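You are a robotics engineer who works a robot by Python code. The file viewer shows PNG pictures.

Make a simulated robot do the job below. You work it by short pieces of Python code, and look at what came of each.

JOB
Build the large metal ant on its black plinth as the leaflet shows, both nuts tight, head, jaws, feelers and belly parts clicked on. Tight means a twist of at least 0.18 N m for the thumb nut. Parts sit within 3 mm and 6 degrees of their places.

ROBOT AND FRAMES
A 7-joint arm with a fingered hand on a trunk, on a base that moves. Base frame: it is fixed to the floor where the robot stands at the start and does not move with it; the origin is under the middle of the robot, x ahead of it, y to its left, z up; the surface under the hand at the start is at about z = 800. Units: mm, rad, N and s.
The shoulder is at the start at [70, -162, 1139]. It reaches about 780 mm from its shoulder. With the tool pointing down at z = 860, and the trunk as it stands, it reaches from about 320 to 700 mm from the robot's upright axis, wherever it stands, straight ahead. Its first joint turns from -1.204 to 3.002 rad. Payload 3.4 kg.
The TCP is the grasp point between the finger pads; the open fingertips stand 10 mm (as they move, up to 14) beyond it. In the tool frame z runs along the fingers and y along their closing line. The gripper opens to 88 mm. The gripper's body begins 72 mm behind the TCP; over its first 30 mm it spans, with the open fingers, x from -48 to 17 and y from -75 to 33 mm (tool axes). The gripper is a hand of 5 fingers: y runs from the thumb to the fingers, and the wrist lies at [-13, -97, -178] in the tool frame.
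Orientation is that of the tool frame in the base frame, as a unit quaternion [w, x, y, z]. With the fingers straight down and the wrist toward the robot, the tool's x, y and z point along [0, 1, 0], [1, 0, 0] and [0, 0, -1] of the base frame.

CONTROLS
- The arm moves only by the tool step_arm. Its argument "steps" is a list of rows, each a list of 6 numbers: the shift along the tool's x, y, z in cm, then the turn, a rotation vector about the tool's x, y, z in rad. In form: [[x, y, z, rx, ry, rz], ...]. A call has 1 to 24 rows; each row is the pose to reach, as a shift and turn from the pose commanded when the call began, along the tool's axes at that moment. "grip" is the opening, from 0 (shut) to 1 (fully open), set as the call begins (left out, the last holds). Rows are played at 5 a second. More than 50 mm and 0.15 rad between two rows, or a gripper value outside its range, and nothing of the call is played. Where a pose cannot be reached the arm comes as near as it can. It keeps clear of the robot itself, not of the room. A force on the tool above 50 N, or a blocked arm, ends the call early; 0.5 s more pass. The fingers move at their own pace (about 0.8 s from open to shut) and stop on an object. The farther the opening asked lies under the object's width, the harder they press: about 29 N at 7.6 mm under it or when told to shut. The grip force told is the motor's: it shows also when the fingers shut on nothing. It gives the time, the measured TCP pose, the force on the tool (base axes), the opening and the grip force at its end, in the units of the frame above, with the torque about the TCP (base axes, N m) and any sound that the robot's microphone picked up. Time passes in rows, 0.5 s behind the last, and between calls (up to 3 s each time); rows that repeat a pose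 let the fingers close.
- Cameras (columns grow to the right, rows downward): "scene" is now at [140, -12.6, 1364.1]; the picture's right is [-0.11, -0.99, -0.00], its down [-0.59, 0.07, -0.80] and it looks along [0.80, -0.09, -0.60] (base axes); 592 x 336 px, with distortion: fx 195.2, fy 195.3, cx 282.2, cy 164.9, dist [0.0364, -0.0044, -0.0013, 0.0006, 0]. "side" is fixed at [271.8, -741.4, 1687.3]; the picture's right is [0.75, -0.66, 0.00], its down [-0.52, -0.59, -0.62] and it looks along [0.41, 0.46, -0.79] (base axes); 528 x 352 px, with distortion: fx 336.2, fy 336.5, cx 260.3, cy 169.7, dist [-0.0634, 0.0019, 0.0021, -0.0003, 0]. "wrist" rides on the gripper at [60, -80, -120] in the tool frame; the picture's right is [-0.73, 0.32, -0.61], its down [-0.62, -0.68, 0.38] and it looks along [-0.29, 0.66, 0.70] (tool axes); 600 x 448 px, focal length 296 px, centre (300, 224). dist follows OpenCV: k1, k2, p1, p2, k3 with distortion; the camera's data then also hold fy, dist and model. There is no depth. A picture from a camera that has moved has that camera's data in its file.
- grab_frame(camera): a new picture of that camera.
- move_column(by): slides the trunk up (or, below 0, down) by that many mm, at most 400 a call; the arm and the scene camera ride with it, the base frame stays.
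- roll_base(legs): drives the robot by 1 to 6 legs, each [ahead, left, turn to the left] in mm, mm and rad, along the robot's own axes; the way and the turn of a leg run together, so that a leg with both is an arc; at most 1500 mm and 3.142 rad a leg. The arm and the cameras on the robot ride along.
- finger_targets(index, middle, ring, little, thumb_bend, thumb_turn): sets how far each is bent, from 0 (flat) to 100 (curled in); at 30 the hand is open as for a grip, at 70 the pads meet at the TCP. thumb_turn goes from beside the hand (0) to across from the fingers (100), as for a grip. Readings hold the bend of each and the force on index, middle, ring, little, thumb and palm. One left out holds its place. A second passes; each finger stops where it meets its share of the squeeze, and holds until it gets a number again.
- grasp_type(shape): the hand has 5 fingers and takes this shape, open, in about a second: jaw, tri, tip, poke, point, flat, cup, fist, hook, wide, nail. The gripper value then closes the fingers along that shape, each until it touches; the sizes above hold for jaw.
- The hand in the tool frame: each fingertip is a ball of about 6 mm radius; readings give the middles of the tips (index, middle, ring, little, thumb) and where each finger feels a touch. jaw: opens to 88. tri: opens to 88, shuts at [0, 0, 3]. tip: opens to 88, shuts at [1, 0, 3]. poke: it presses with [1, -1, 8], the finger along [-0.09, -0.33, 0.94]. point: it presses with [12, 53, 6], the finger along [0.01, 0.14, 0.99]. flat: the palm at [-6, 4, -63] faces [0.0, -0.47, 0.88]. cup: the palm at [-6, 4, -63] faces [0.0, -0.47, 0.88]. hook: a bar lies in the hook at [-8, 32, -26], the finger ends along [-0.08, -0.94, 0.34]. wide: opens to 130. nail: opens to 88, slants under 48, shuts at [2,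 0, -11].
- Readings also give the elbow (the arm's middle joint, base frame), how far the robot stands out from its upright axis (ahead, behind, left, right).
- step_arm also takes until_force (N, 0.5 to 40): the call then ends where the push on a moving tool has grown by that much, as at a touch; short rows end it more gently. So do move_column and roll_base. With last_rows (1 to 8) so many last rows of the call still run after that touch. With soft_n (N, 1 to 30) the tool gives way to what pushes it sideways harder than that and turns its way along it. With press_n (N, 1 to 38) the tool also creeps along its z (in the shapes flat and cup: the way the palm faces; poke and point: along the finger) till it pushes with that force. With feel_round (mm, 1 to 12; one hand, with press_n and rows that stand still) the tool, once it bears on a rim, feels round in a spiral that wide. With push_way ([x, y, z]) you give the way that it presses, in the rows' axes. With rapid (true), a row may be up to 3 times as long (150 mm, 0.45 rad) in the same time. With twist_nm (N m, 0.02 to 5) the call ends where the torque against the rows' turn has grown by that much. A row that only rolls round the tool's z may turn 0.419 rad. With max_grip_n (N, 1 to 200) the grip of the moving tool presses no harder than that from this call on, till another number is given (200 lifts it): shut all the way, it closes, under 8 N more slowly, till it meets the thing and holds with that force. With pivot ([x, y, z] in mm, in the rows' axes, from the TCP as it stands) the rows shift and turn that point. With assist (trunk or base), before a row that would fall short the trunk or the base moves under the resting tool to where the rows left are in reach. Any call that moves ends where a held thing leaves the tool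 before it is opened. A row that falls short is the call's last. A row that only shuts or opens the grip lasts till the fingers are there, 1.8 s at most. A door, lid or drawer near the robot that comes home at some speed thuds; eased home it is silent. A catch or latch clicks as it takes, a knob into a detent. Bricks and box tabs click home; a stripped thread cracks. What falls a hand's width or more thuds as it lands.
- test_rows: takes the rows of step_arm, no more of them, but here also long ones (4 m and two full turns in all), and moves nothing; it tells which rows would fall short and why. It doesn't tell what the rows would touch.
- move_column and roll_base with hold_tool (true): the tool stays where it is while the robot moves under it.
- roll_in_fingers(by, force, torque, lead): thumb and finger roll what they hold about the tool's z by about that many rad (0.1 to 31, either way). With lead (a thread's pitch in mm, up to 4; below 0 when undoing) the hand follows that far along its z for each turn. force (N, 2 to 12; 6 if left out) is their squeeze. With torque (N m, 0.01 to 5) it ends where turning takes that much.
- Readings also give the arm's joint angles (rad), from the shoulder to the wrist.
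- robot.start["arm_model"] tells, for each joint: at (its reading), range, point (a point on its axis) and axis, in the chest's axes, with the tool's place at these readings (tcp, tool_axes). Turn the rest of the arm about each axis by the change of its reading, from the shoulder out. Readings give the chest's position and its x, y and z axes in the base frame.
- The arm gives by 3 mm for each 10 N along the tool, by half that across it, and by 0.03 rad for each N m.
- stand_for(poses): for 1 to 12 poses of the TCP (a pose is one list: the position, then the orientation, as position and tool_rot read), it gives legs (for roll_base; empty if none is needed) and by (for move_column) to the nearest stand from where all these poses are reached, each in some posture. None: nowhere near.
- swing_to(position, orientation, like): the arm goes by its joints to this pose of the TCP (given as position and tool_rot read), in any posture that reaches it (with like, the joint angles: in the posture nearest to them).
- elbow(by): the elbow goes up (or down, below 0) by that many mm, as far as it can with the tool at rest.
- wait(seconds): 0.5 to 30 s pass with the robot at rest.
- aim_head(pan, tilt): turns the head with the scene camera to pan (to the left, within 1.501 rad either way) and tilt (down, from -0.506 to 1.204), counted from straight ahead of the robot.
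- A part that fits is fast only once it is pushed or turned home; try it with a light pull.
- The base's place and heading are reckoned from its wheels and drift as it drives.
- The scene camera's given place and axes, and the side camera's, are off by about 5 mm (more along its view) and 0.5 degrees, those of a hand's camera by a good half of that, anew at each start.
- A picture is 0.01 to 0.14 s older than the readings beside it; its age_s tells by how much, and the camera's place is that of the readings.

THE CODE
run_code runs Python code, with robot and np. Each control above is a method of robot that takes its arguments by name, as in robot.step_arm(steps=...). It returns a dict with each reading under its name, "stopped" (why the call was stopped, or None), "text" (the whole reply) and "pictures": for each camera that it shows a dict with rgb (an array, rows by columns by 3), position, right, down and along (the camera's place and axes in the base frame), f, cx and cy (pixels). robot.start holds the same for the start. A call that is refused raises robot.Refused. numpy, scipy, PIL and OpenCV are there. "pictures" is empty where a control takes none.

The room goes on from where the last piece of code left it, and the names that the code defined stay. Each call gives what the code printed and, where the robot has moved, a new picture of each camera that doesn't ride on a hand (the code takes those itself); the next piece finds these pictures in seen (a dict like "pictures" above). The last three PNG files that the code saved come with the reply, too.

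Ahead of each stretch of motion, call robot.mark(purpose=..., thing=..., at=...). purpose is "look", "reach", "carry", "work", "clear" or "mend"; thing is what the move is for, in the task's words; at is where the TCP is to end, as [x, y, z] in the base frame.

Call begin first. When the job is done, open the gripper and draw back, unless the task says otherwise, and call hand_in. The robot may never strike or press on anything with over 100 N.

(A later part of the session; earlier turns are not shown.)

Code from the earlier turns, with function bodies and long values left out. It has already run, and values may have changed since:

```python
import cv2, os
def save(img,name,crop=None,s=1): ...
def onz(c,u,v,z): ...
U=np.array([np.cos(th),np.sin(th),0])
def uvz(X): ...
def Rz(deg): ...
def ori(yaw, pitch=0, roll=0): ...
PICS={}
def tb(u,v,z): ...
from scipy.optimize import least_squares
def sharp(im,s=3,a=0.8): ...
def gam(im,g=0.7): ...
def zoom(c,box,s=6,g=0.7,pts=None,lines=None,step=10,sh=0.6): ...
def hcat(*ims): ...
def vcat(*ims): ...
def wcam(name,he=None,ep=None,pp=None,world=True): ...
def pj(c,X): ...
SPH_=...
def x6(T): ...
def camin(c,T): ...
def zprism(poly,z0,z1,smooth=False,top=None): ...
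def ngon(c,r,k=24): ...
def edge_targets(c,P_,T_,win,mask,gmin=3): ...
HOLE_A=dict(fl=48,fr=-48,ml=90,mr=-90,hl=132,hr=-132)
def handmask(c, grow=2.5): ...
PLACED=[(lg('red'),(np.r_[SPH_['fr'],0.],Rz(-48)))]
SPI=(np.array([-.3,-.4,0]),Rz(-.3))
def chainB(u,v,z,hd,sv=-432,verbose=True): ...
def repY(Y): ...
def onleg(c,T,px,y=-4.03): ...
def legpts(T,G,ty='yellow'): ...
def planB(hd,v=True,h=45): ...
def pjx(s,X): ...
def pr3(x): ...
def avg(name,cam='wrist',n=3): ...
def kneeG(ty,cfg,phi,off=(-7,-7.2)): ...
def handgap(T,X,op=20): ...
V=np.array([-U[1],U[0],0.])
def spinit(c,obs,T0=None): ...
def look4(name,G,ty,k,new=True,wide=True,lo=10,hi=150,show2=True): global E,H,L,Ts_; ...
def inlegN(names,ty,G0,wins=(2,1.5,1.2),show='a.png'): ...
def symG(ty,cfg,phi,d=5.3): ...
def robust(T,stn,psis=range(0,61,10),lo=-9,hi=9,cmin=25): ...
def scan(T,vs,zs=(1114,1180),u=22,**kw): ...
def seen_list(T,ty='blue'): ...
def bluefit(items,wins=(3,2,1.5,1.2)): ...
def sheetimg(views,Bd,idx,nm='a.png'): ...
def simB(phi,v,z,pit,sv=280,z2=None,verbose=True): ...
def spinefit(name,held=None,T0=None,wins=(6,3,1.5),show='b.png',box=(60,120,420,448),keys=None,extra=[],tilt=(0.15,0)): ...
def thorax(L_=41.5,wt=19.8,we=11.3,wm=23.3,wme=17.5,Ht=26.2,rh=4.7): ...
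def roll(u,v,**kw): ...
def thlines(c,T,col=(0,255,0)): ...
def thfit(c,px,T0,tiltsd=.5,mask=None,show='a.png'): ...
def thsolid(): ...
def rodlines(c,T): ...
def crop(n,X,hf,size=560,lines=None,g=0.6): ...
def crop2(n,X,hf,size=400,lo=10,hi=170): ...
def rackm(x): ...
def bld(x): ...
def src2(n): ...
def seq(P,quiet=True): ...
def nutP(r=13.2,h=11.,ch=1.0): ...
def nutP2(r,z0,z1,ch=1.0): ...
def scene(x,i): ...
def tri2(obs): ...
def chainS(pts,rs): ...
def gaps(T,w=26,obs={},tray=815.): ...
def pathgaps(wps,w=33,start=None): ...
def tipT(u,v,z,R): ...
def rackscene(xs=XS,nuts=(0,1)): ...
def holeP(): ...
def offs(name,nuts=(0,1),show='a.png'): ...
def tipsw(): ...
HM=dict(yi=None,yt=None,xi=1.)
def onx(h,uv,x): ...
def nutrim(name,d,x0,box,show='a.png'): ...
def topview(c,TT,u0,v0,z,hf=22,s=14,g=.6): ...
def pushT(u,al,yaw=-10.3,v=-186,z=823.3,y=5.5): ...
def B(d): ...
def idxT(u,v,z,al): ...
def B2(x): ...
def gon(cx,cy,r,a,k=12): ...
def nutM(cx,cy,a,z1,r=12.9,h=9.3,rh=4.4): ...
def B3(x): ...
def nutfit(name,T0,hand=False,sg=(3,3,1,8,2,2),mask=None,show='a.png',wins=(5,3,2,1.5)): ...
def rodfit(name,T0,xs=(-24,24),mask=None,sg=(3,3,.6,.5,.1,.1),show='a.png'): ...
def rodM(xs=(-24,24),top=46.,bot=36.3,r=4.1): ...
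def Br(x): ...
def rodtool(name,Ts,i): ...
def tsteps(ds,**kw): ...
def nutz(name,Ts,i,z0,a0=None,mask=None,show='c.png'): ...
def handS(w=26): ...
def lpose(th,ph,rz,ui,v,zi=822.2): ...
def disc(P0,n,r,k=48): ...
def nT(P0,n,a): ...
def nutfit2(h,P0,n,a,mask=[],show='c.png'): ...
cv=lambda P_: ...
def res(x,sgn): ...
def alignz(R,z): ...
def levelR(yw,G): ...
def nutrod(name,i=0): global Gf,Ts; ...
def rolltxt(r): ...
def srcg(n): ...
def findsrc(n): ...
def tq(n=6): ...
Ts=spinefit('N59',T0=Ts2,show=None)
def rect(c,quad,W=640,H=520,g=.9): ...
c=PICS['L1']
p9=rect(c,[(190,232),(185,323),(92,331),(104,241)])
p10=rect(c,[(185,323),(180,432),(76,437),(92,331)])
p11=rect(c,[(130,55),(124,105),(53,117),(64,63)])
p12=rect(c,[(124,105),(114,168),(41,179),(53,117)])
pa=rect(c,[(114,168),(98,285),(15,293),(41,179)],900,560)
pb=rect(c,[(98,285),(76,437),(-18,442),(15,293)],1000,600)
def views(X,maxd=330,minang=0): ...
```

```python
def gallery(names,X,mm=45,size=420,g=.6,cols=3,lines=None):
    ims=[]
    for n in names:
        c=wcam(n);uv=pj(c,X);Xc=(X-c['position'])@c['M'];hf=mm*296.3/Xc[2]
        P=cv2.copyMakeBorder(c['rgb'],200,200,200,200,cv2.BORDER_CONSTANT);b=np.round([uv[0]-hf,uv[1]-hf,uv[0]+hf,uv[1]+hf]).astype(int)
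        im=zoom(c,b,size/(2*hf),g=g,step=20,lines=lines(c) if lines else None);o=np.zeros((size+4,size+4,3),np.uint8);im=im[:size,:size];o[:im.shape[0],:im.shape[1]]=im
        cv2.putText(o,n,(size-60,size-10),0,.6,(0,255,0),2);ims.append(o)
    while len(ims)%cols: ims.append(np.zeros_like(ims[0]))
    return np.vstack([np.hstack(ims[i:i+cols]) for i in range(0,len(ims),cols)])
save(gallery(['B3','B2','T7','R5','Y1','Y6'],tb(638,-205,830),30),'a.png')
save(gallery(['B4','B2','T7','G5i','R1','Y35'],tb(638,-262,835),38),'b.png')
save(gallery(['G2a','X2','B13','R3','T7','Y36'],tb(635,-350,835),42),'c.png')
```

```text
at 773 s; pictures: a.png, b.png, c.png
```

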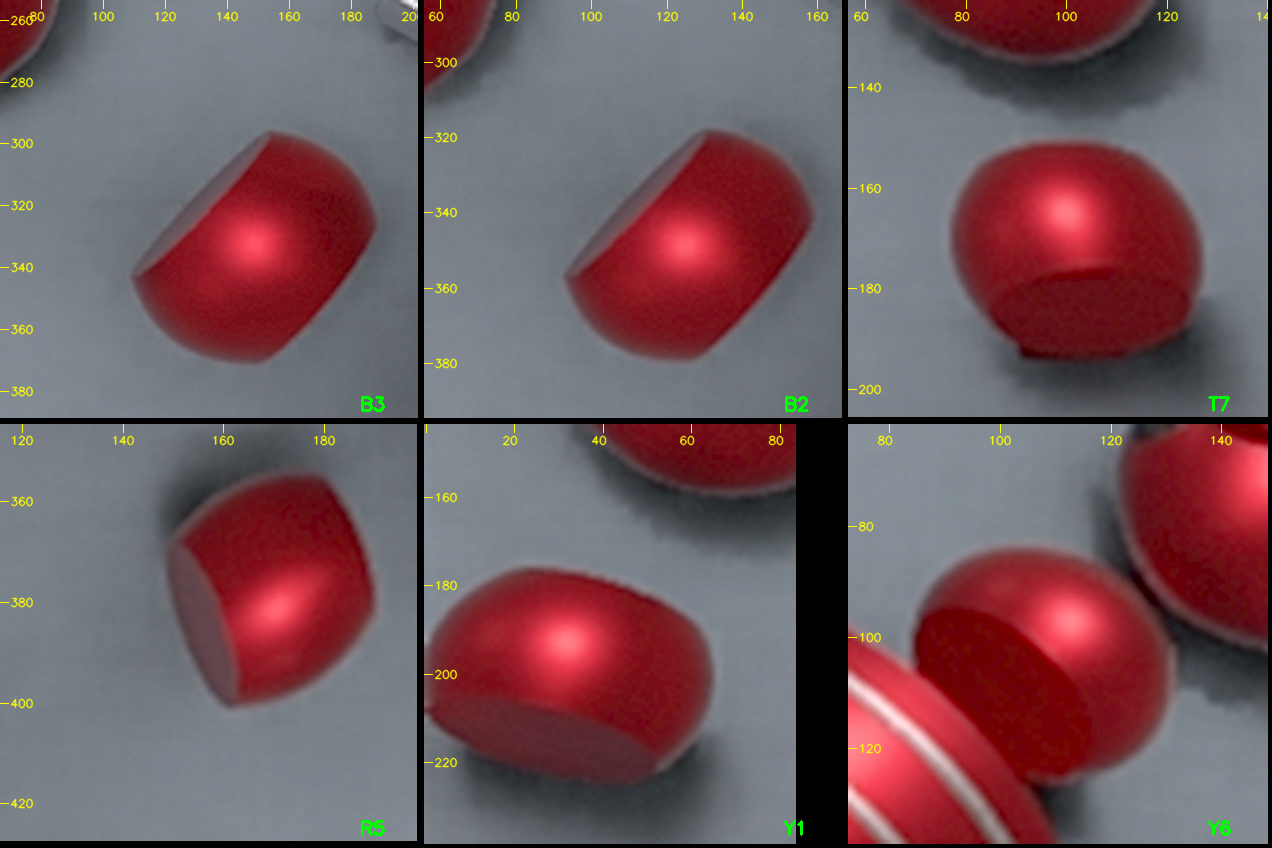

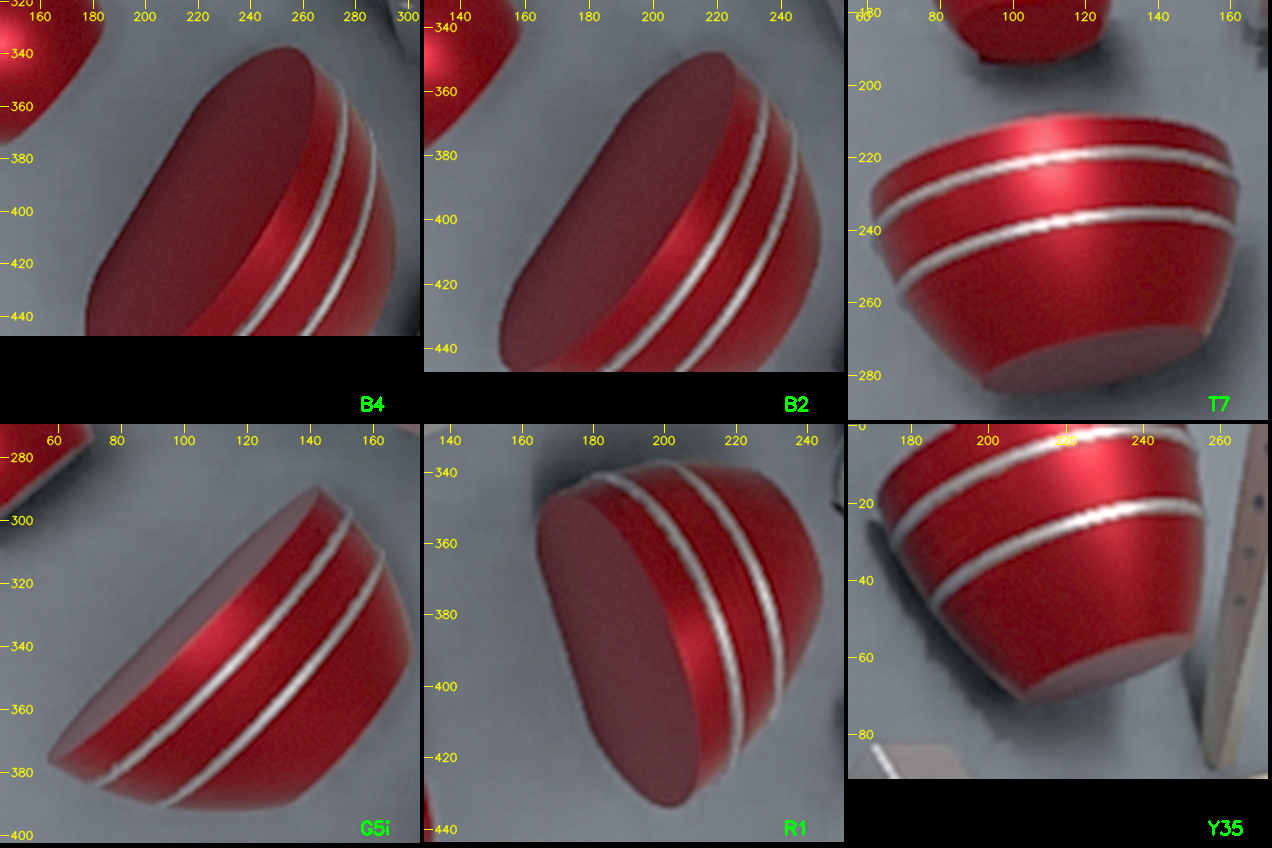

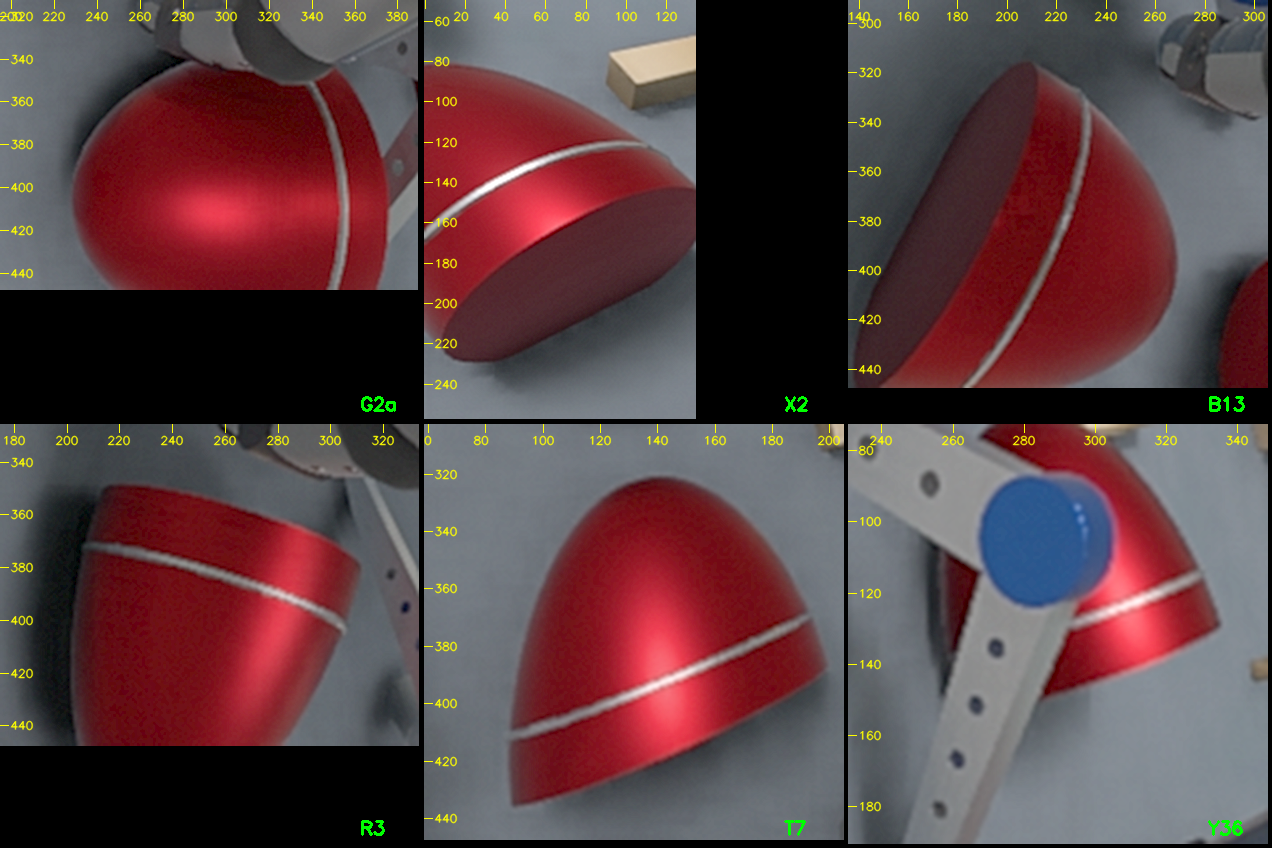

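```python
code='''
class Rev:
    # body of revolution about x: r^2 = poly(x); section scaled by kz in z; axis height zc+sl*x; cut at z=0
    def __init__(s,x0,x1,co,zc,kz=1.,sl=0.,rings=(),open0=False,zb=0.):
        s.x0,s.x1,s.co,s.zc,s.kz,s.sl,s.rings,s.open0,s.zb=x0,x1,np.array(co,float),zc,kz,sl,rings,open0,zb
    def r(s,x): return np.sqrt(np.maximum(np.polyval(s.co,x),1e-4))
    def dr(s,x): return np.polyval(np.polyder(s.co),x)/2/s.r(x)
    def P(s,x,t,dr=0.): r=s.r(x)+dr;return np.c_[x+0*t,r*np.cos(t),s.zc+s.sl*x+s.kz*r*np.sin(t)]
    def cam(s,C): return np.array([C[0],C[1],(C[2]-s.zc-s.sl*C[0])/s.kz])
    def face(s,x,t,C): C=s.cam(C);return (-s.dr(x)*(C[0]-x)+C[1]*np.cos(t)+C[2]*np.sin(t)-s.r(x))/np.linalg.norm(C)
    def silt(s,x,sg,C):
        C=s.cam(C);a=(s.r(x)+s.dr(x)*(C[0]-x))/np.hypot(C[1],C[2]);return np.arctan2(C[2],C[1])+sg*np.arccos(np.clip(a,-1,1)),np.abs(a)<.985
    def samples(s,C,ds=1.):
        S=[]
        for e,x in enumerate((s.x0,s.x1)):
            if e==0 and s.open0: continue
            t=np.arange(0,2*np.pi,ds/s.r(x));fv=(C[0]-x)*(1 if e else -1)>0;ok=(s.P(x,t)[:,2]>s.zb+.7)&(fv|(s.face(x,t,C)>.05));S.append(('rim',e,t[ok]))
            if fv and s.zc+s.sl*x-s.kz*s.r(x)<s.zb-.3:
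                w=np.sqrt(s.r(x)**2-((s.zc+s.sl*x-s.zb)/s.kz)**2);S.append(('bot',e,np.arange(-w+1,w-1,ds)))
        f=np.linspace(0,1,int((s.x1-s.x0)/ds)+2)[1:-1]
        if s.open0: f=f**1.6
        for sg in (-1,1):
            x=s.x0+(s.x1-s.x0)*f;t,ok=s.silt(x,sg,C);ok&=s.P(x,t)[:,2]>s.zb+.7;S.append(('sil',sg,f[ok]))
        for i,(x,hw) in enumerate(s.rings):
            t=np.arange(0,2*np.pi,ds/s.r(x));ok=(s.P(x,t)[:,2]>s.zb+1)&(s.face(x,t,C)>.25)
            for sg in (-1,1): S.append(('ring',(i,sg),t[ok]))
        return S
    def pts(s,S,C):
        A=[];B=[]
        for k,e,a in S:
            if k=='rim': x=(s.x0,s.x1)[e];p=s.P(x,a);q=s.P(x,a+1e-3)
            elif k=='bot': p=np.c_[(s.x0,s.x1)[e]+0*a,a,s.zb+0*a];q=p+[0,1e-3,0]
            elif k=='sil': x=s.x0+(s.x1-s.x0)*a;p=s.P(x,s.silt(x,e,C)[0]);q=s.P(x+1e-3,s.silt(x+1e-3,e,C)[0])
            else: x=s.rings[e[0]][0]+e[1]*s.rings[e[0]][1];p=s.P(x,a,.15);q=s.P(x,a+1e-3,.15)
            A.append(p);d=q-p;B.append(d/(np.linalg.norm(d,axis=1)[:,None]+1e-12))
        return np.vstack(A),np.vstack(B)
    def cloud(s,n=14,k=32):
        X=np.vstack([s.P(x,np.arange(k)*2*np.pi/k) for x in np.linspace(s.x0,s.x1,n)]);X[:,2]=np.maximum(X[:,2],s.zb);return X
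def revw(M,S,c,T):
    P_,T_=M.pts(S,camin(c,T));return P_@T[1].T+T[0],T_@T[1].T
def revlines(c,M,T,col=(0,255,0)):
    P_,T_=revw(M,M.samples(camin(c,T),1.),c,T);return [(np.array([i,j]),col) for i,j in zip(pj(c,P_-T_*.25),pj(c,P_+T_*.25))]
def revfit(views,build,x0,prior=None,wins=(4,2.5,1.5),ds=1.0,gmin=3,verbose=True):
    x=np.array(x0,float)
    for win in wins:
        B=build(x);S_=[M.samples(camin(c,T),ds) for (c,m),(M,T) in zip(views,B)]
        E=[edge_targets(c,*revw(M,s,c,T),win,m,gmin) for (c,m),(M,T),s in zip(views,B,S_)]
        def f(y):
            return np.concatenate([(((pj(c,revw(M,s,c,T)[0])-e[1])*e[2]).sum(1))[e[0]]/.5 for (c,m),(M,T),s,e in zip(views,build(y),S_,E)]+[np.ravel([] if prior is None else prior(y))*1.0])
        n=sum(e[0].sum() for e in E)
        def g(y):
            r_=f(y);r_[:n]=np.sign(r_[:n])*np.sqrt(np.log1p(r_[:n]**2/1.5)*1.5)*.5;return r_
        sol=least_squares(g,x,x_scale='jac',max_nfev=15);x=sol.x
    sd=np.sqrt(np.diag(np.linalg.pinv(sol.jac.T@sol.jac)));revfit.sd=sd
    if verbose: print('revfit n',[int(e[0].sum()) for e in E],'median %.2f'%(np.median(np.abs(f(x)[:n]))*.5),' x',x[:verbose if verbose>1 else 99],' sd',sd[:verbose if verbose>1 else 99])
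    return x
def redmask(c):
    a=c['rgb'].astype(float);return (a[...,0]-a[...,1])/(a[...,0]+a[...,1]+20)
'''
open('lib39.py','w').write(code);exec(code)
findsrc('edge_targets');findsrc('camin');findsrc('tb')
# rough points
for nm,obs in dict(p1=[('B3',(110,343)),('B2',(93,357))],p2=[('B3',(154,296)),('B2',(130,318))],p3=[('B3',(188,327)),('B2',(158,342))],p4=[('B3',(150,371)),('B2',(127,379))]).items():
    print(nm,[uvz(onz(wcam(n),*uv,829)).round(1) for n,uv in obs])
c=wcam('T7');print([uvz(onz(c,*uv,z)).round(1) for uv,z in [((88,435),838),((199,390),838),((140,321),835),((61,232),840),((162,222),840),((92,281),838),((153,269),838)]])
```

```text
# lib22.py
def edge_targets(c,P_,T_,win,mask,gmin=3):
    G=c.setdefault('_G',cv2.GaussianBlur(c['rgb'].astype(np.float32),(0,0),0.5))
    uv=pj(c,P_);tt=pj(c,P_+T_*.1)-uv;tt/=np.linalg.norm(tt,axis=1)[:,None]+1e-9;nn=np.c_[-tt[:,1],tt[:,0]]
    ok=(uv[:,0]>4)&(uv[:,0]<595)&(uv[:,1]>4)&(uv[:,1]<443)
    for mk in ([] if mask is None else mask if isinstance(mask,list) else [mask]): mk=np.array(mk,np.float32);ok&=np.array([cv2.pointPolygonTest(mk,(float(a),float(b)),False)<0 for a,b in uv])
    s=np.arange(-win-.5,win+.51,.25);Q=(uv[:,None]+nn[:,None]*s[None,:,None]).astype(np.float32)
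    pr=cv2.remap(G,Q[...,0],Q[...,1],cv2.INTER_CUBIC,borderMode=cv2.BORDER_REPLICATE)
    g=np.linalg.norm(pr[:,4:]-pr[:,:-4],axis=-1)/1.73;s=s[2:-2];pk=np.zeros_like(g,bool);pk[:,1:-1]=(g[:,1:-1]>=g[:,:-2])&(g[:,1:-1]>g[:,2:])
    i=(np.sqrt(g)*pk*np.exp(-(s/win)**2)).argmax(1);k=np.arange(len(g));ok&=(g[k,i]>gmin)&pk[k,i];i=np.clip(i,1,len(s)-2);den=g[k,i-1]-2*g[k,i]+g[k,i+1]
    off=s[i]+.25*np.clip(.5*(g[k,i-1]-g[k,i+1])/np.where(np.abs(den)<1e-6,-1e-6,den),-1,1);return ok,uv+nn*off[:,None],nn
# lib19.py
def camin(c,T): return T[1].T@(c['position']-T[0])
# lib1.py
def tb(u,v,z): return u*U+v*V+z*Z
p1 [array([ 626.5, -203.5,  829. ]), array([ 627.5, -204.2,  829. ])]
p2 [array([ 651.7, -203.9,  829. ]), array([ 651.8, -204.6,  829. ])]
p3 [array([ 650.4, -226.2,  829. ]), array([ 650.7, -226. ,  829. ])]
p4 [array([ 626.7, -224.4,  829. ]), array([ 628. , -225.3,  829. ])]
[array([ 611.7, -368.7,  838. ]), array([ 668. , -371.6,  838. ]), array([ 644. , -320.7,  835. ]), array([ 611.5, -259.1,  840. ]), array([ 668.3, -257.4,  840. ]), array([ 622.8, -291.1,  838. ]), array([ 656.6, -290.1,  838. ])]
at 773 s; pictures: none, as the robot has not moved
```

```python
TZ=815.2
def q3(xs,rs): return np.polyfit(xs,np.array(rs,float)**2,len(xs)-1)
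def mfit(names,mk,s0,ssg,pose0,wins=(7,5,3,2,1.5),masks={},osg=(1.5,1.5,.8),offs=None):
    cs=[wcam(n) for n in names];vw=[(c,handmask(c)+masks.get(n,[])) for n,c in zip(names,cs)];ns=len(s0)
    x0=np.r_[s0,pose0,np.zeros(3*len(names))]
    def build(x):
        M=mk(x[:ns]);p=x[ns:ns+3];return [(M,(tb(p[0]+x[ns+3+3*i],p[1]+x[ns+4+3*i],TZ+x[ns+5+3*i]),Rz(p[2]))) for i in range(len(names))]
    sg=np.r_[ssg,5,5,3,np.tile(osg,len(names))]
    xs=x0.copy()
    if offs is not None: xs[ns+3:]=np.ravel(offs)
    x=revfit(vw,build,xs,lambda x:(x-x0)/sg,wins=wins,verbose=ns+3);print(x[ns+3:].reshape(-1,3).round(1).tolist())
    B=dict(zip(names,build(x)));return x,B
def showfit(names,B,X,mm,f):
    it=iter(names);save(gallery(names,X,mm,lines=lambda c:revlines(c,*B[next(it)])),f)
mkP=lambda s:Rev(-s[0],s[0],q3([-s[0],0,s[0]],s[1:4]),s[4],s[5])
nP=['B3','B2','T7','R5','Y1','Y6']
xP,BP=mfit(nP,mkP,[10.5,12.5,15,12.5,13,1],[2,2,2,2,3,.1],[639,-215,-100.7],masks={'Y6':[np.array([[60,90],[112,135],[60,140]])]})
showfit(nP,BP,tb(639,-214,828),28,'a.png')
```

```text
revfit n [140, 143, 127, 140, 113, 108] median 0.17  x [   9.93   12.03   14.77   11.94   17.28    1.02  639.2  -213.27 -100.35]  sd [0.07 0.11 0.1  0.11 1.12 0.01 0.61 0.67 0.23]
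[[-1.5, 0.3, 0.8], [-0.3, -0.8, -0.3], [0.2, 0.4, -0.3], [1.4, -0.3, -0.1], [-0.5, 0.2, 0.3], [0.7, 0.2, -0.1]]
at 773 s; pictures: a.png
```

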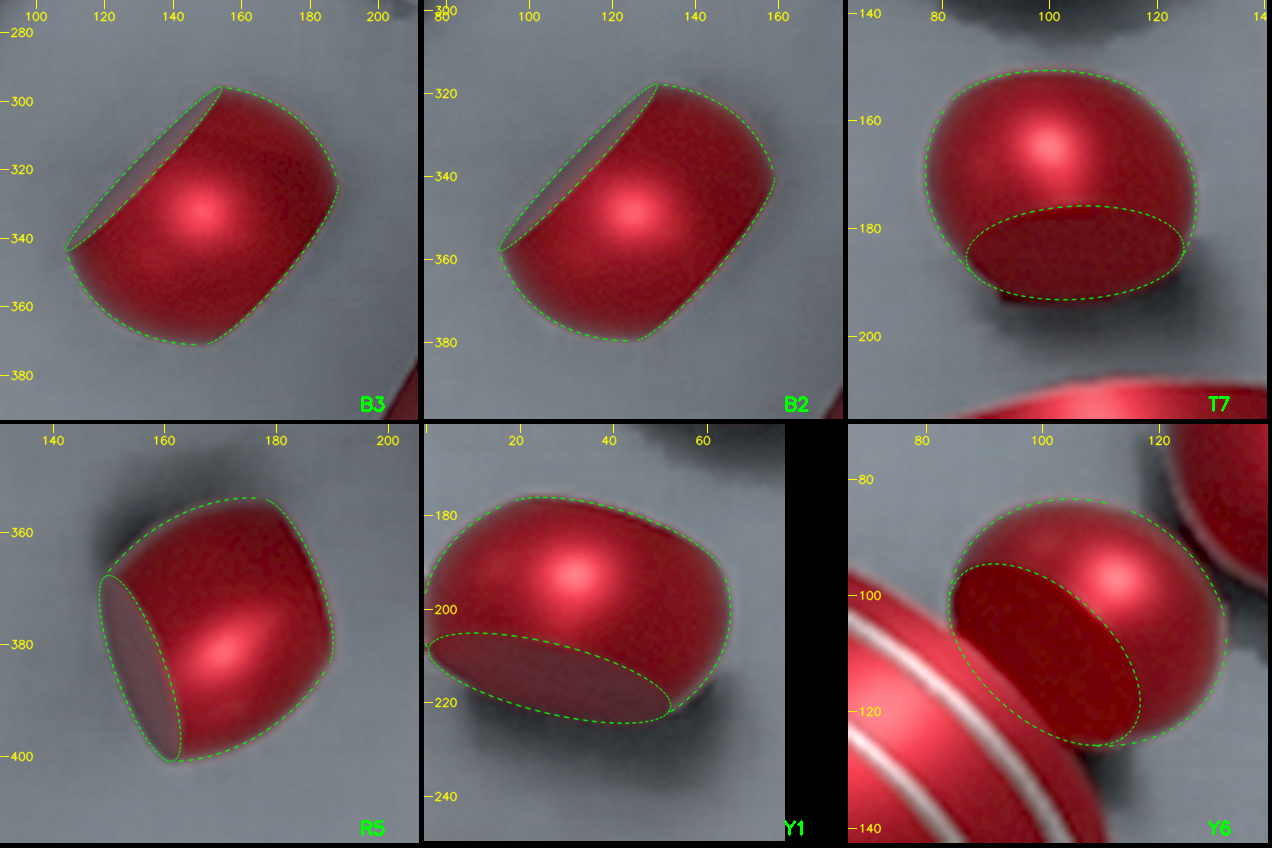

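```python
mkM=lambda s:Rev(-s[0],s[0],q3([-s[0],0,s[0]],s[1:4]),s[4],s[5],0.,[(s[6],s[8]),(s[7],s[8])])
nM=['B4','B2','T7','G5i','R1','Y35']
xM,BM=mfit(nM,mkM,[16.5,28,25.5,17.5,23,1,-10.5,-1.5,.7],[2,2,2,2,3,.1,2,2,.2],[640,-274,-100.7],wins=(9,6,4,2,1.5))
showfit(nM,BM,tb(640,-274,838),40,'a.png')
def mkT(s):
    xs=np.array([15-s[0],15-s[0]*.7,15-s[0]*.35,15]);return Rev(xs[0]+.02,15,q3(xs,[0,s[1],s[2],s[3]]),s[4],s[5],0.,[(s[6],s[7])],open0=True)
nT=['G2a','X2','B13','R3','T7','B12']
xT,BT=mfit(nT,mkT,[50,18.5,25.5,28.3,23,1,5,.7],[3,2,2,2,3,.1,2,.2],[640,-355,-100.7],wins=(12,8,5,3,2,1.5))
showfit(nT,BT,tb(640,-348,838),44,'b.png')
```

```text
revfit n [305, 371, 491, 509, 485, 234] median 0.20  x [  17.     27.77   25.48   16.46   21.72    1.     -9.78    0.22    0.81  639.37 -273.36 -100.39]  sd [0.05 0.07 0.07 0.1  0.19 0.   0.05 0.05 0.02 0.62 0.61 0.07]
[[0.3, -0.3, 0.7], [-0.7, -0.4, 0.1], [-0.1, -0.7, 0.3], [-0.1, 0.2, -0.4], [-0.3, 0.1, 0.3], [0.8, 1.1, -0.9]]
revfit n [131, 272, 293, 253, 286, 349] median 0.26  x [  49.44   18.33   26.32   27.45   21.55    1.02    3.99    0.01  640.09 -355.15 -100.59]  sd [0.21 0.13 0.1  0.08 0.22 0.01 0.05 0.02 0.61 0.61 0.07]
[[-0.5, 1.7, 0.5], [0.5, -1.0, -0.0], [1.3, -1.5, 0.9], [-2.2, 1.3, -1.9], [-0.1, 0.5, -1.1], [1.0, -1.0, 1.4]]
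at 773 s; pictures: a.png, b.png
```

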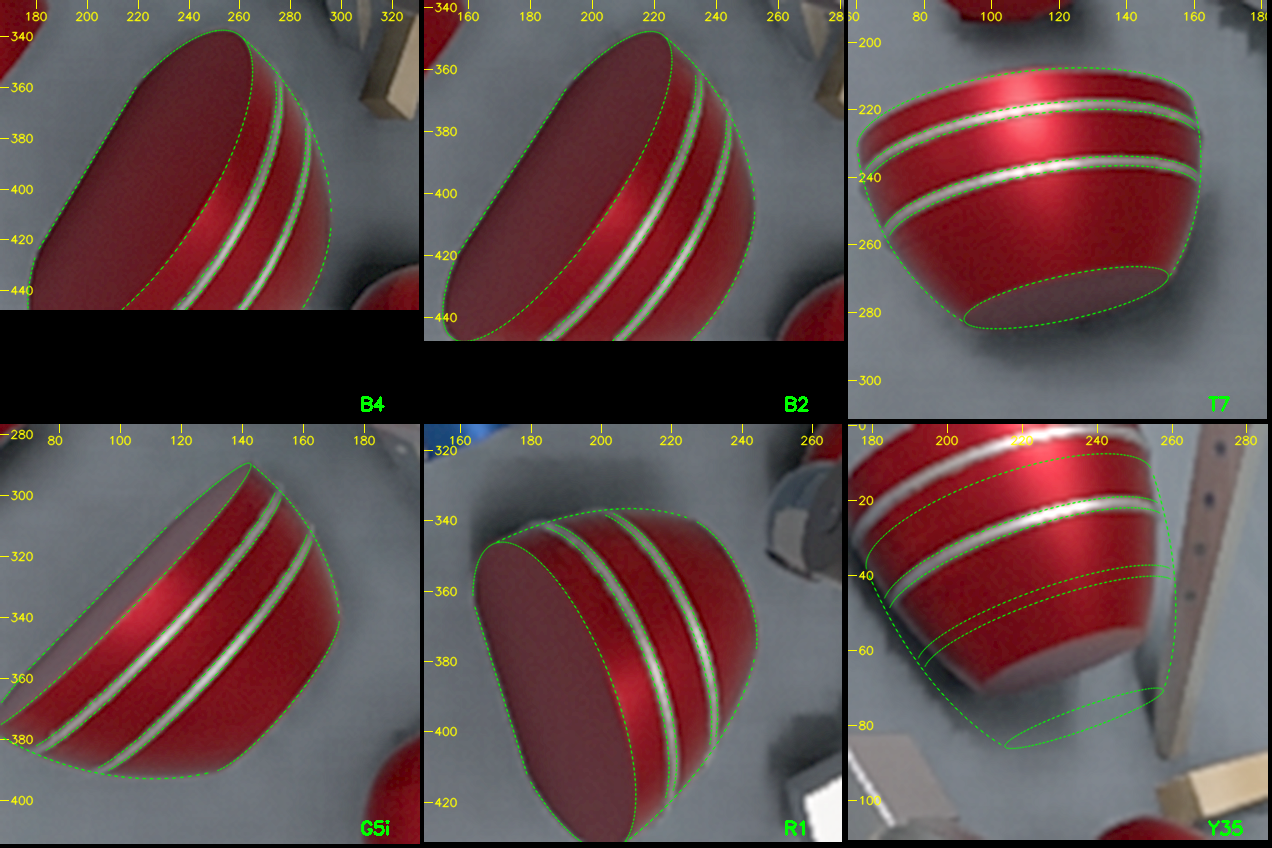

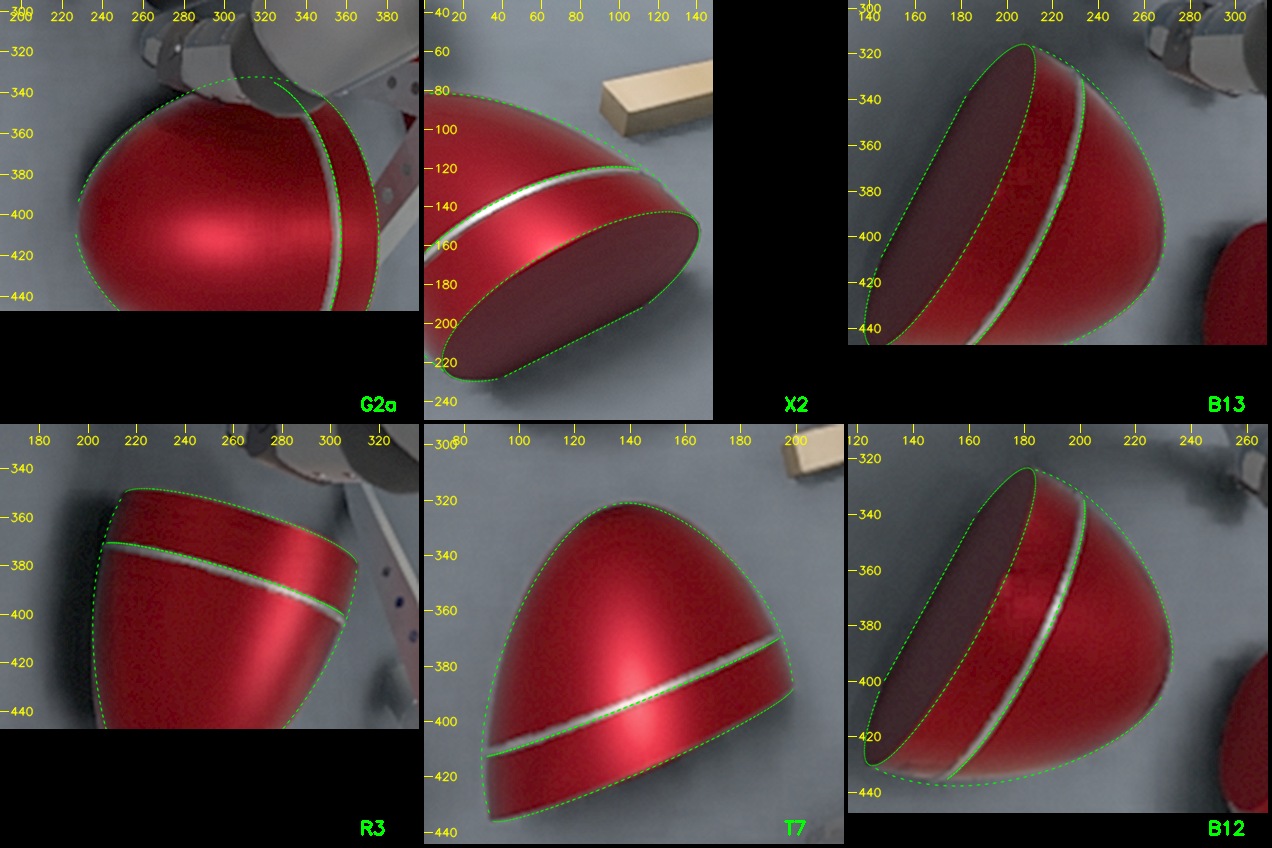

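```python
nM=['B4','B2','T7','G5i','R1','B1']
xM,BM=mfit(nM,mkM,xM[:9],[2,2,2,2,3,.1,2,2,.2],xM[9:12],wins=(4,2,1.5))
xT,BT=mfit(nT,mkT,[50.2,18.3,25.8,27.8,21.8,1,3.0,.8],[3,2,2,2,.3,.01,2,.02],xT[8:11],wins=(3,2,1.5,1.5),offs=xT[11:])
showfit(nT,BT,tb(640,-348,838),44,'b.png')
save(gallery(['G1','T5','G1b','T4','Y1','T7'],tb(638,-142,838),40),'a.png')
```

```text
revfit n [306, 372, 491, 509, 486, 491] median 0.20  x [  16.99   27.81   25.54   16.49   21.64    1.     -9.8     0.2     0.84  639.32 -273.77 -100.38]  sd [0.05 0.07 0.07 0.11 0.18 0.01 0.05 0.05 0.02 0.61 0.62 0.06]
[[0.4, -0.0, 0.3], [-0.6, -0.1, -0.1], [-0.0, -0.2, 0.1], [0.0, 0.5, -0.5], [-0.3, 0.4, 0.2], [0.4, -0.7, 0.1]]
revfit n [132, 285, 299, 250, 303, 374] median 0.22  x [  49.12   18.49   25.59   27.69   21.7     1.01    3.86    0.75  640.44 -354.92 -100.51]  sd [0.17 0.1  0.08 0.07 0.17 0.   0.04 0.02 0.61 0.61 0.06]
[[-0.7, 1.4, 0.5], [0.3, -1.1, -0.3], [0.9, -1.6, 0.2], [-0.6, 1.8, -0.2], [-0.5, 0.6, -1.1], [0.6, -1.1, 0.3]]
at 773 s; pictures: b.png, a.png
```

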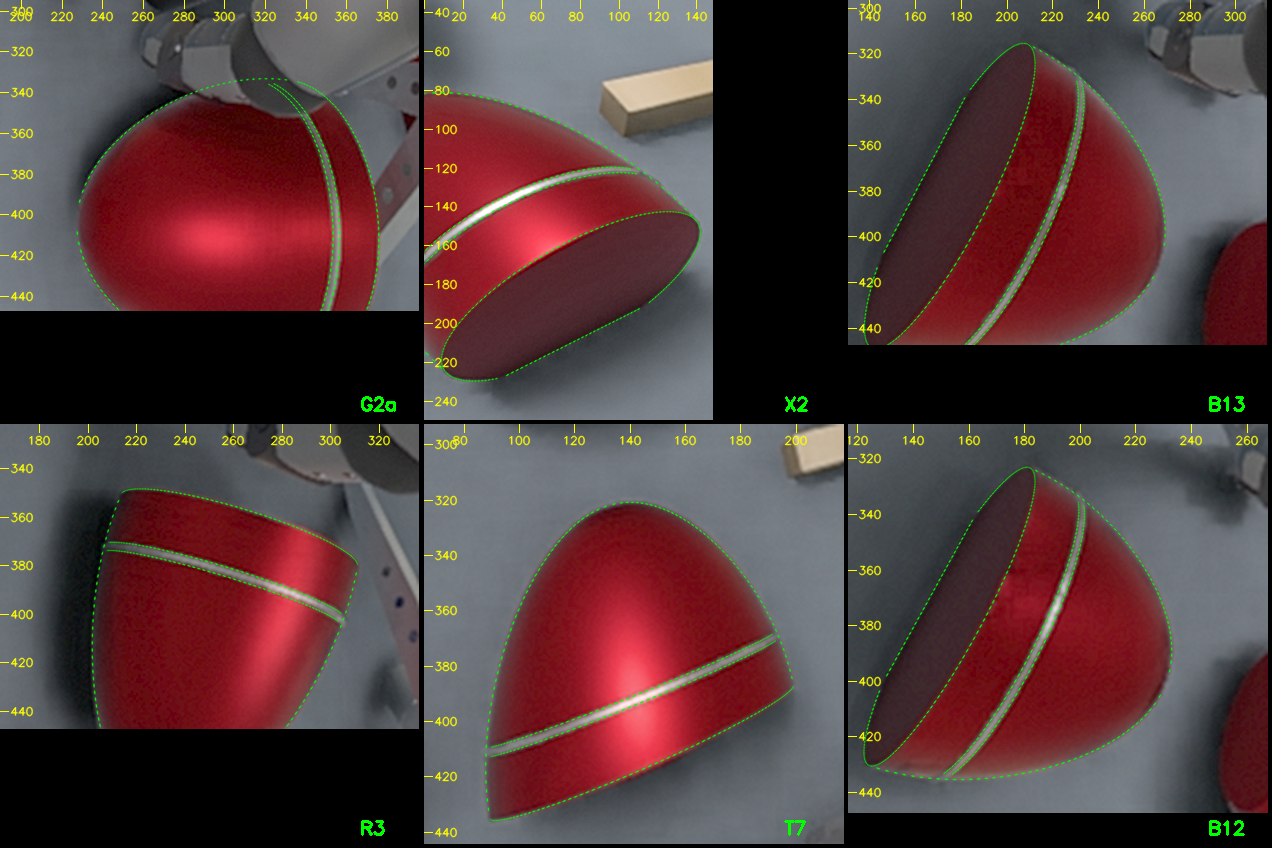

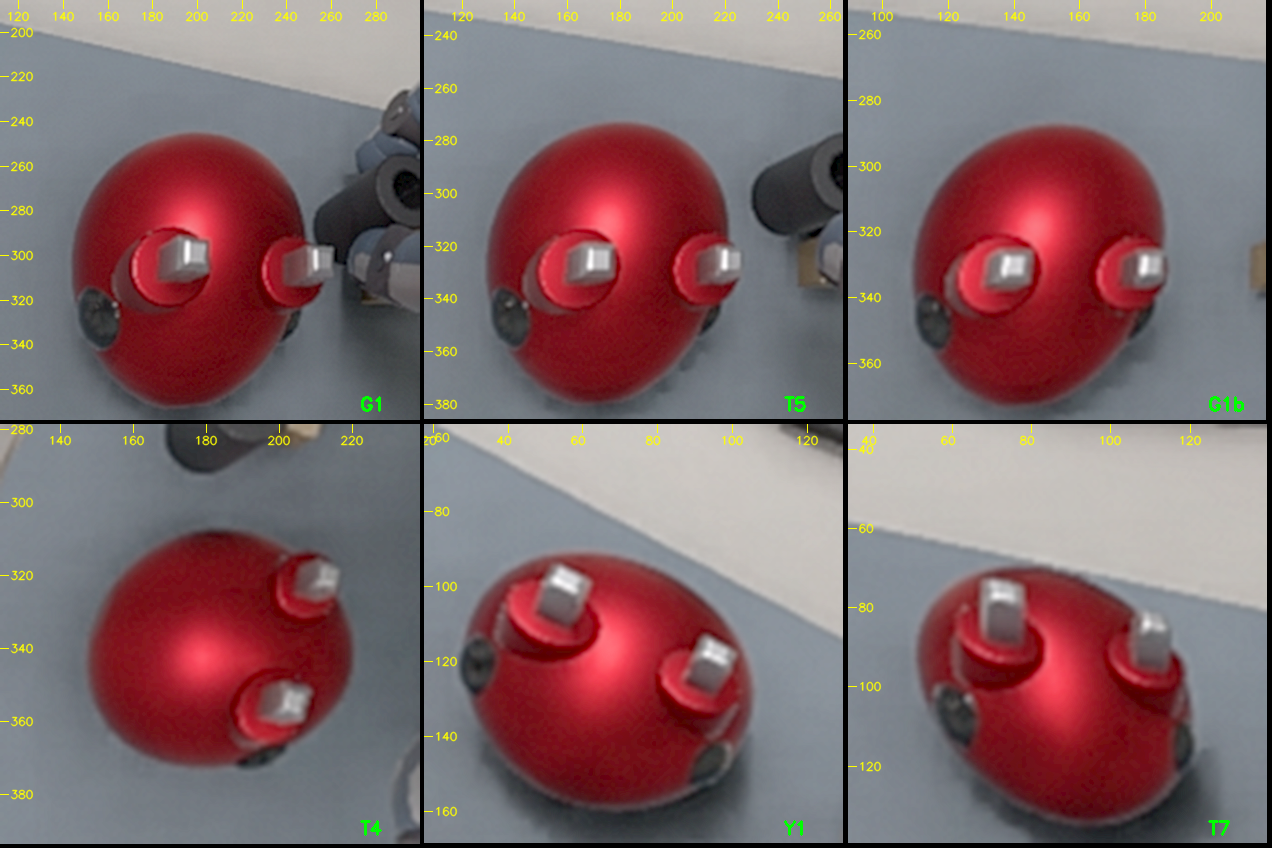

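```python
MP=mkP(xP[:6]);MM=mkM(xM[:9]);MT=mkT(xT[:8])
TP0=(tb(639.3,-213.4,TZ),Rz(-100.4));TM0=(tb(639.4,-273.7,TZ),Rz(-100.4));TT0=(tb(640.1,-355,TZ),Rz(-100.4))
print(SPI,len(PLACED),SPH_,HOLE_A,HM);findsrc('robust');findsrc('clear');findsrc('wstand');findsrc('aik')
for P_,Tr in PLACED: print(len(P_),x6(Tr).round(1),np.vstack([p['V'] for p in P_]).min(0).round(),np.vstack([p['V'] for p in P_]).max(0).round())
```

```text
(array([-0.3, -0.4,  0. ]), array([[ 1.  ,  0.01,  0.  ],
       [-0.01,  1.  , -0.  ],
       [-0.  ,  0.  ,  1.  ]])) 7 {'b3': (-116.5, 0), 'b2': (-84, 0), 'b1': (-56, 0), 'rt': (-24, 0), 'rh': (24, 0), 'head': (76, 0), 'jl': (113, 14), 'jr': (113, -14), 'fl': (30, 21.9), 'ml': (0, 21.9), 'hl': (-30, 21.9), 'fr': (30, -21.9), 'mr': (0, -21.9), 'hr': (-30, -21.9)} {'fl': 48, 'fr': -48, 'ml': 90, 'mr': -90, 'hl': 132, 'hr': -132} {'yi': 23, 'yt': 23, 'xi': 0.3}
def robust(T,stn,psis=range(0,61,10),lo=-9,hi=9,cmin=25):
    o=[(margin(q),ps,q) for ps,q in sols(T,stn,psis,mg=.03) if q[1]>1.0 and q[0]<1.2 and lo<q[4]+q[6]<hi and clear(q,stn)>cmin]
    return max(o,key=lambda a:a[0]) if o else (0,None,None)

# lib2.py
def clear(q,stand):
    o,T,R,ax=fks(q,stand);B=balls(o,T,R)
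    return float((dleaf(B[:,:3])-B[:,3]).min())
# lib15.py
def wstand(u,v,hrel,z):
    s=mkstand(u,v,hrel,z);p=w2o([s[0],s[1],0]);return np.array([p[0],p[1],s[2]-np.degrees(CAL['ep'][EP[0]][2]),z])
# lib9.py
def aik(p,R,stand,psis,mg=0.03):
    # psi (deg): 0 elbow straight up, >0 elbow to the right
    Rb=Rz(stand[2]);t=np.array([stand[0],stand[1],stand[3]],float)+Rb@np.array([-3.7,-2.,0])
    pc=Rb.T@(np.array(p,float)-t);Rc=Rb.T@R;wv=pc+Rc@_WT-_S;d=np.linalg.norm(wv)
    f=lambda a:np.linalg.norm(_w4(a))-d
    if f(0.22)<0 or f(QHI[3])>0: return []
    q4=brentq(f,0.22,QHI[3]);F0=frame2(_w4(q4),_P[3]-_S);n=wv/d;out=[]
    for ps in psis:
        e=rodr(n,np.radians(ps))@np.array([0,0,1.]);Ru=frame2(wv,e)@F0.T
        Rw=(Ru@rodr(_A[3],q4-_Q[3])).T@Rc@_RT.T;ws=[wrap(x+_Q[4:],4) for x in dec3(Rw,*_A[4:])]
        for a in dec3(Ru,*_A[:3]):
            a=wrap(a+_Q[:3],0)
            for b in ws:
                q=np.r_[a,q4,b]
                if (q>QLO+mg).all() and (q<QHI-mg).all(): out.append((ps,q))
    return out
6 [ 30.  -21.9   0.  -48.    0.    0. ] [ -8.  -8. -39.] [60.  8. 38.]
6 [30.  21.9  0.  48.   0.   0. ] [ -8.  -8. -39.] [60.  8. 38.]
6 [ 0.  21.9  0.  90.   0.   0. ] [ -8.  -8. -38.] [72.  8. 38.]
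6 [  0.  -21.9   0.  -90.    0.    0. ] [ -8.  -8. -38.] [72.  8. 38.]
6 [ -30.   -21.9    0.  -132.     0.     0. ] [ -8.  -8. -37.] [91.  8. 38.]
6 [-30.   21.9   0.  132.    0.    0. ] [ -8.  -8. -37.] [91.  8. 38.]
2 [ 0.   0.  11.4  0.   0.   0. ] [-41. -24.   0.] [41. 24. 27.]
at 773 s; pictures: none, as the robot has not moved
```

```python
code='''
def handT(w=26,kind='tri'):
    y=w/2+6.2
    def fing(x0,x1): return [(x0,y,3.2,6.2),(x0+(x1-x0)*.27,y*.68+12,-15,6.7),(x0+(x1-x0)*.55,y*.36+21,-32,7.4),(x1,22,-62,10)]
    ch=[fing(7.4,8),fing(-7,-6)] if kind=='tri' else [fing(.3,8),[(-6,22,-60,9),(-8,19,-29,7.4),(-8,1,-28,6.6),(-8,-3.4,-43,6.2)]]
    ch+=[[(-22,20,-62,9),(-22,16,-30,7.3),(-22,-2,-31,6.6),(-21,-5,-50,6.2)],[(-38,17,-67,9),(-37.4,13,-38.5,6.5),(-33,-4,-40,6.3),(-30,-5,-56,6)],
        [(0,-y,3.5,7),(0,-y*.8-13,-16,7.4),(1,-y*.4-32,-45,10),(3,-35,-72,16)],[(-37,12,-72,11),(-36,-45,-102,13)],[(5,20,-66,13),(-3,-45,-98,20)],[(-15,-45,-110,30),(-13,-97,-178,45)],[(60,-80,-120,18),(40,-85,-150,20)]]
    S=[];lab=[]
    for k,c_ in enumerate(ch):
        c_=np.array(c_,float)
        for a,b in zip(c_[:-1],c_[1:]):
            for t in np.linspace(0,1,7): S.append(a+(b-a)*t);lab.append(['index','middle','ring','little','thumb','edge','palm','wrist','cam'][k])
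    return np.array(S),lab
def surf(pieces,ds=2.5):
    out=[]
    for p in pieces:
        V_=p['V'];n=p['n'];A,B=V_[:n],V_[n:]
        for i in range(n):
            j=(i+1)%n;m=int(max(np.linalg.norm(A[i]-A[j]),np.linalg.norm(B[i]-B[j]))/ds)+1;k=int(np.linalg.norm(A[i]-B[i])/ds)+2
            for t in np.arange(m)/m:
                a=A[i]+(A[j]-A[i])*t;b=B[i]+(B[j]-B[i])*t;out+=[a+(b-a)*s for s in np.linspace(0,1,k)]
                for f in (.25,.5,.75,1): out+=[a+(A.mean(0)-a)*f,b+(B.mean(0)-b)*f]
    return np.array(out)
def app(T,X): return np.asarray(X,float)@T[1].T+T[0]
from scipy.spatial import cKDTree
def hgap(T,w,obs,kind='tri',held=None):
    S,lab=handT(w,kind);X=app(T,S[:,:3]);o={}
    for k,O in obs.items():
        d=cKDTree(O).query(X)[0]-S[:,3];i=d.argmin();o[k]=(round(float(d[i]),1),lab[i])
        if held is not None: o[k]+=(round(float(cKDTree(O).query(app(T,held))[0].min()),1),)
    return o
def gori(Tp,yaw,pitch=0,roll=0): return Tp[1]@ori(yaw,pitch,roll)
def graspT(Tp,X,yaw,pitch=0,roll=0,zt=3.):
    R=gori(Tp,yaw,pitch,roll);return (app(Tp,X)-R[:,2]*zt,R)
'''
open('lib40.py','w').write(code);exec(code)
LEGC=np.vstack([app(Tr,surf(P_)) for P_,Tr in PLACED[:6]])
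THC=np.vstack([app(PLACED[6][1],surf(PLACED[6][0]))]);NUTC=np.vstack([surf([zprism(ngon((x_,0),13.1,24),38,50.8)]) for x_ in (-24,24)])
AO=dict(legs=LEGC,thorax=THC,nuts=NUTC)
I3=np.eye(3);Hb=lambda x:(np.array([x,0,0.]),I3)
for rl in (0,-15,-22,-30):
    T=graspT(Hb(-56),(0,0,19),90,0,rl);print('pet',rl,[hgap(T,w,AO) for w in (24,40)])
for rl in (0,-15):
    T=graspT(Hb(-84),(-4,0,24),90,0,rl);print('mid',rl,[hgap(T,w,dict(AO,pet=app(Hb(-56),MP.cloud()))) for w in (52,68)])
    T=graspT(Hb(-116.5),(4,0,24),90,0,rl);print('tip',rl,[hgap(T,w,dict(AO,mid=app(Hb(-84),MM.cloud()))) for w in (52,68)])
```

```text
pet 0 [{'legs': (5.6, 'middle'), 'thorax': (2.0, 'middle'), 'nuts': (-5.2, 'ring')}, {'legs': (1.1, 'middle'), 'thorax': (6.3, 'middle'), 'nuts': (-5.2, 'ring')}]
pet -15 [{'legs': (6.9, 'middle'), 'thorax': (2.2, 'middle'), 'nuts': (2.5, 'ring')}, {'legs': (1.4, 'middle'), 'thorax': (6.4, 'middle'), 'nuts': (2.5, 'ring')}]
pet -22 [{'legs': (7.7, 'middle'), 'thorax': (2.3, 'middle'), 'nuts': (7.0, 'ring')}, {'legs': (1.7, 'middle'), 'thorax': (6.3, 'middle'), 'nuts': (7.0, 'ring')}]
pet -30 [{'legs': (8.5, 'middle'), 'thorax': (2.6, 'middle'), 'nuts': (12.1, 'ring')}, {'legs': (2.3, 'middle'), 'thorax': (6.3, 'middle'), 'nuts': (12.1, 'ring')}]
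mid 0 [{'legs': (19.0, 'middle'), 'thorax': (22.2, 'little'), 'nuts': (15.6, 'little'), 'pet': (19.5, 'middle')}, {'legs': (14.9, 'middle'), 'thorax': (22.2, 'little'), 'nuts': (15.6, 'little'), 'pet': (19.9, 'ring')}]
tip 0 [{'legs': (38.0, 'middle'), 'thorax': (36.9, 'little'), 'nuts': (35.8, 'little'), 'mid': (0.4, 'middle')}, {'legs': (34.2, 'middle'), 'thorax': (36.9, 'little'), 'nuts': (35.8, 'little'), 'mid': (2.4, 'ring')}]
mid -15 [{'legs': (20.4, 'middle'), 'thorax': (34.2, 'ring'), 'nuts': (29.5, 'little'), 'pet': (20.0, 'middle')}, {'legs': (15.0, 'middle'), 'thorax': (34.2, 'ring'), 'nuts': (29.5, 'little'), 'pet': (26.6, 'middle')}]
tip -15 [{'legs': (38.9, 'middle'), 'thorax': (51.5, 'little'), 'nuts': (49.8, 'little'), 'mid': (0.8, 'middle')}, {'legs': (34.5, 'middle'), 'thorax': (51.5, 'little'), 'nuts': (49.8, 'little'), 'mid': (6.2, 'ring')}]
at 773 s; pictures: none, as the robot has not moved
```

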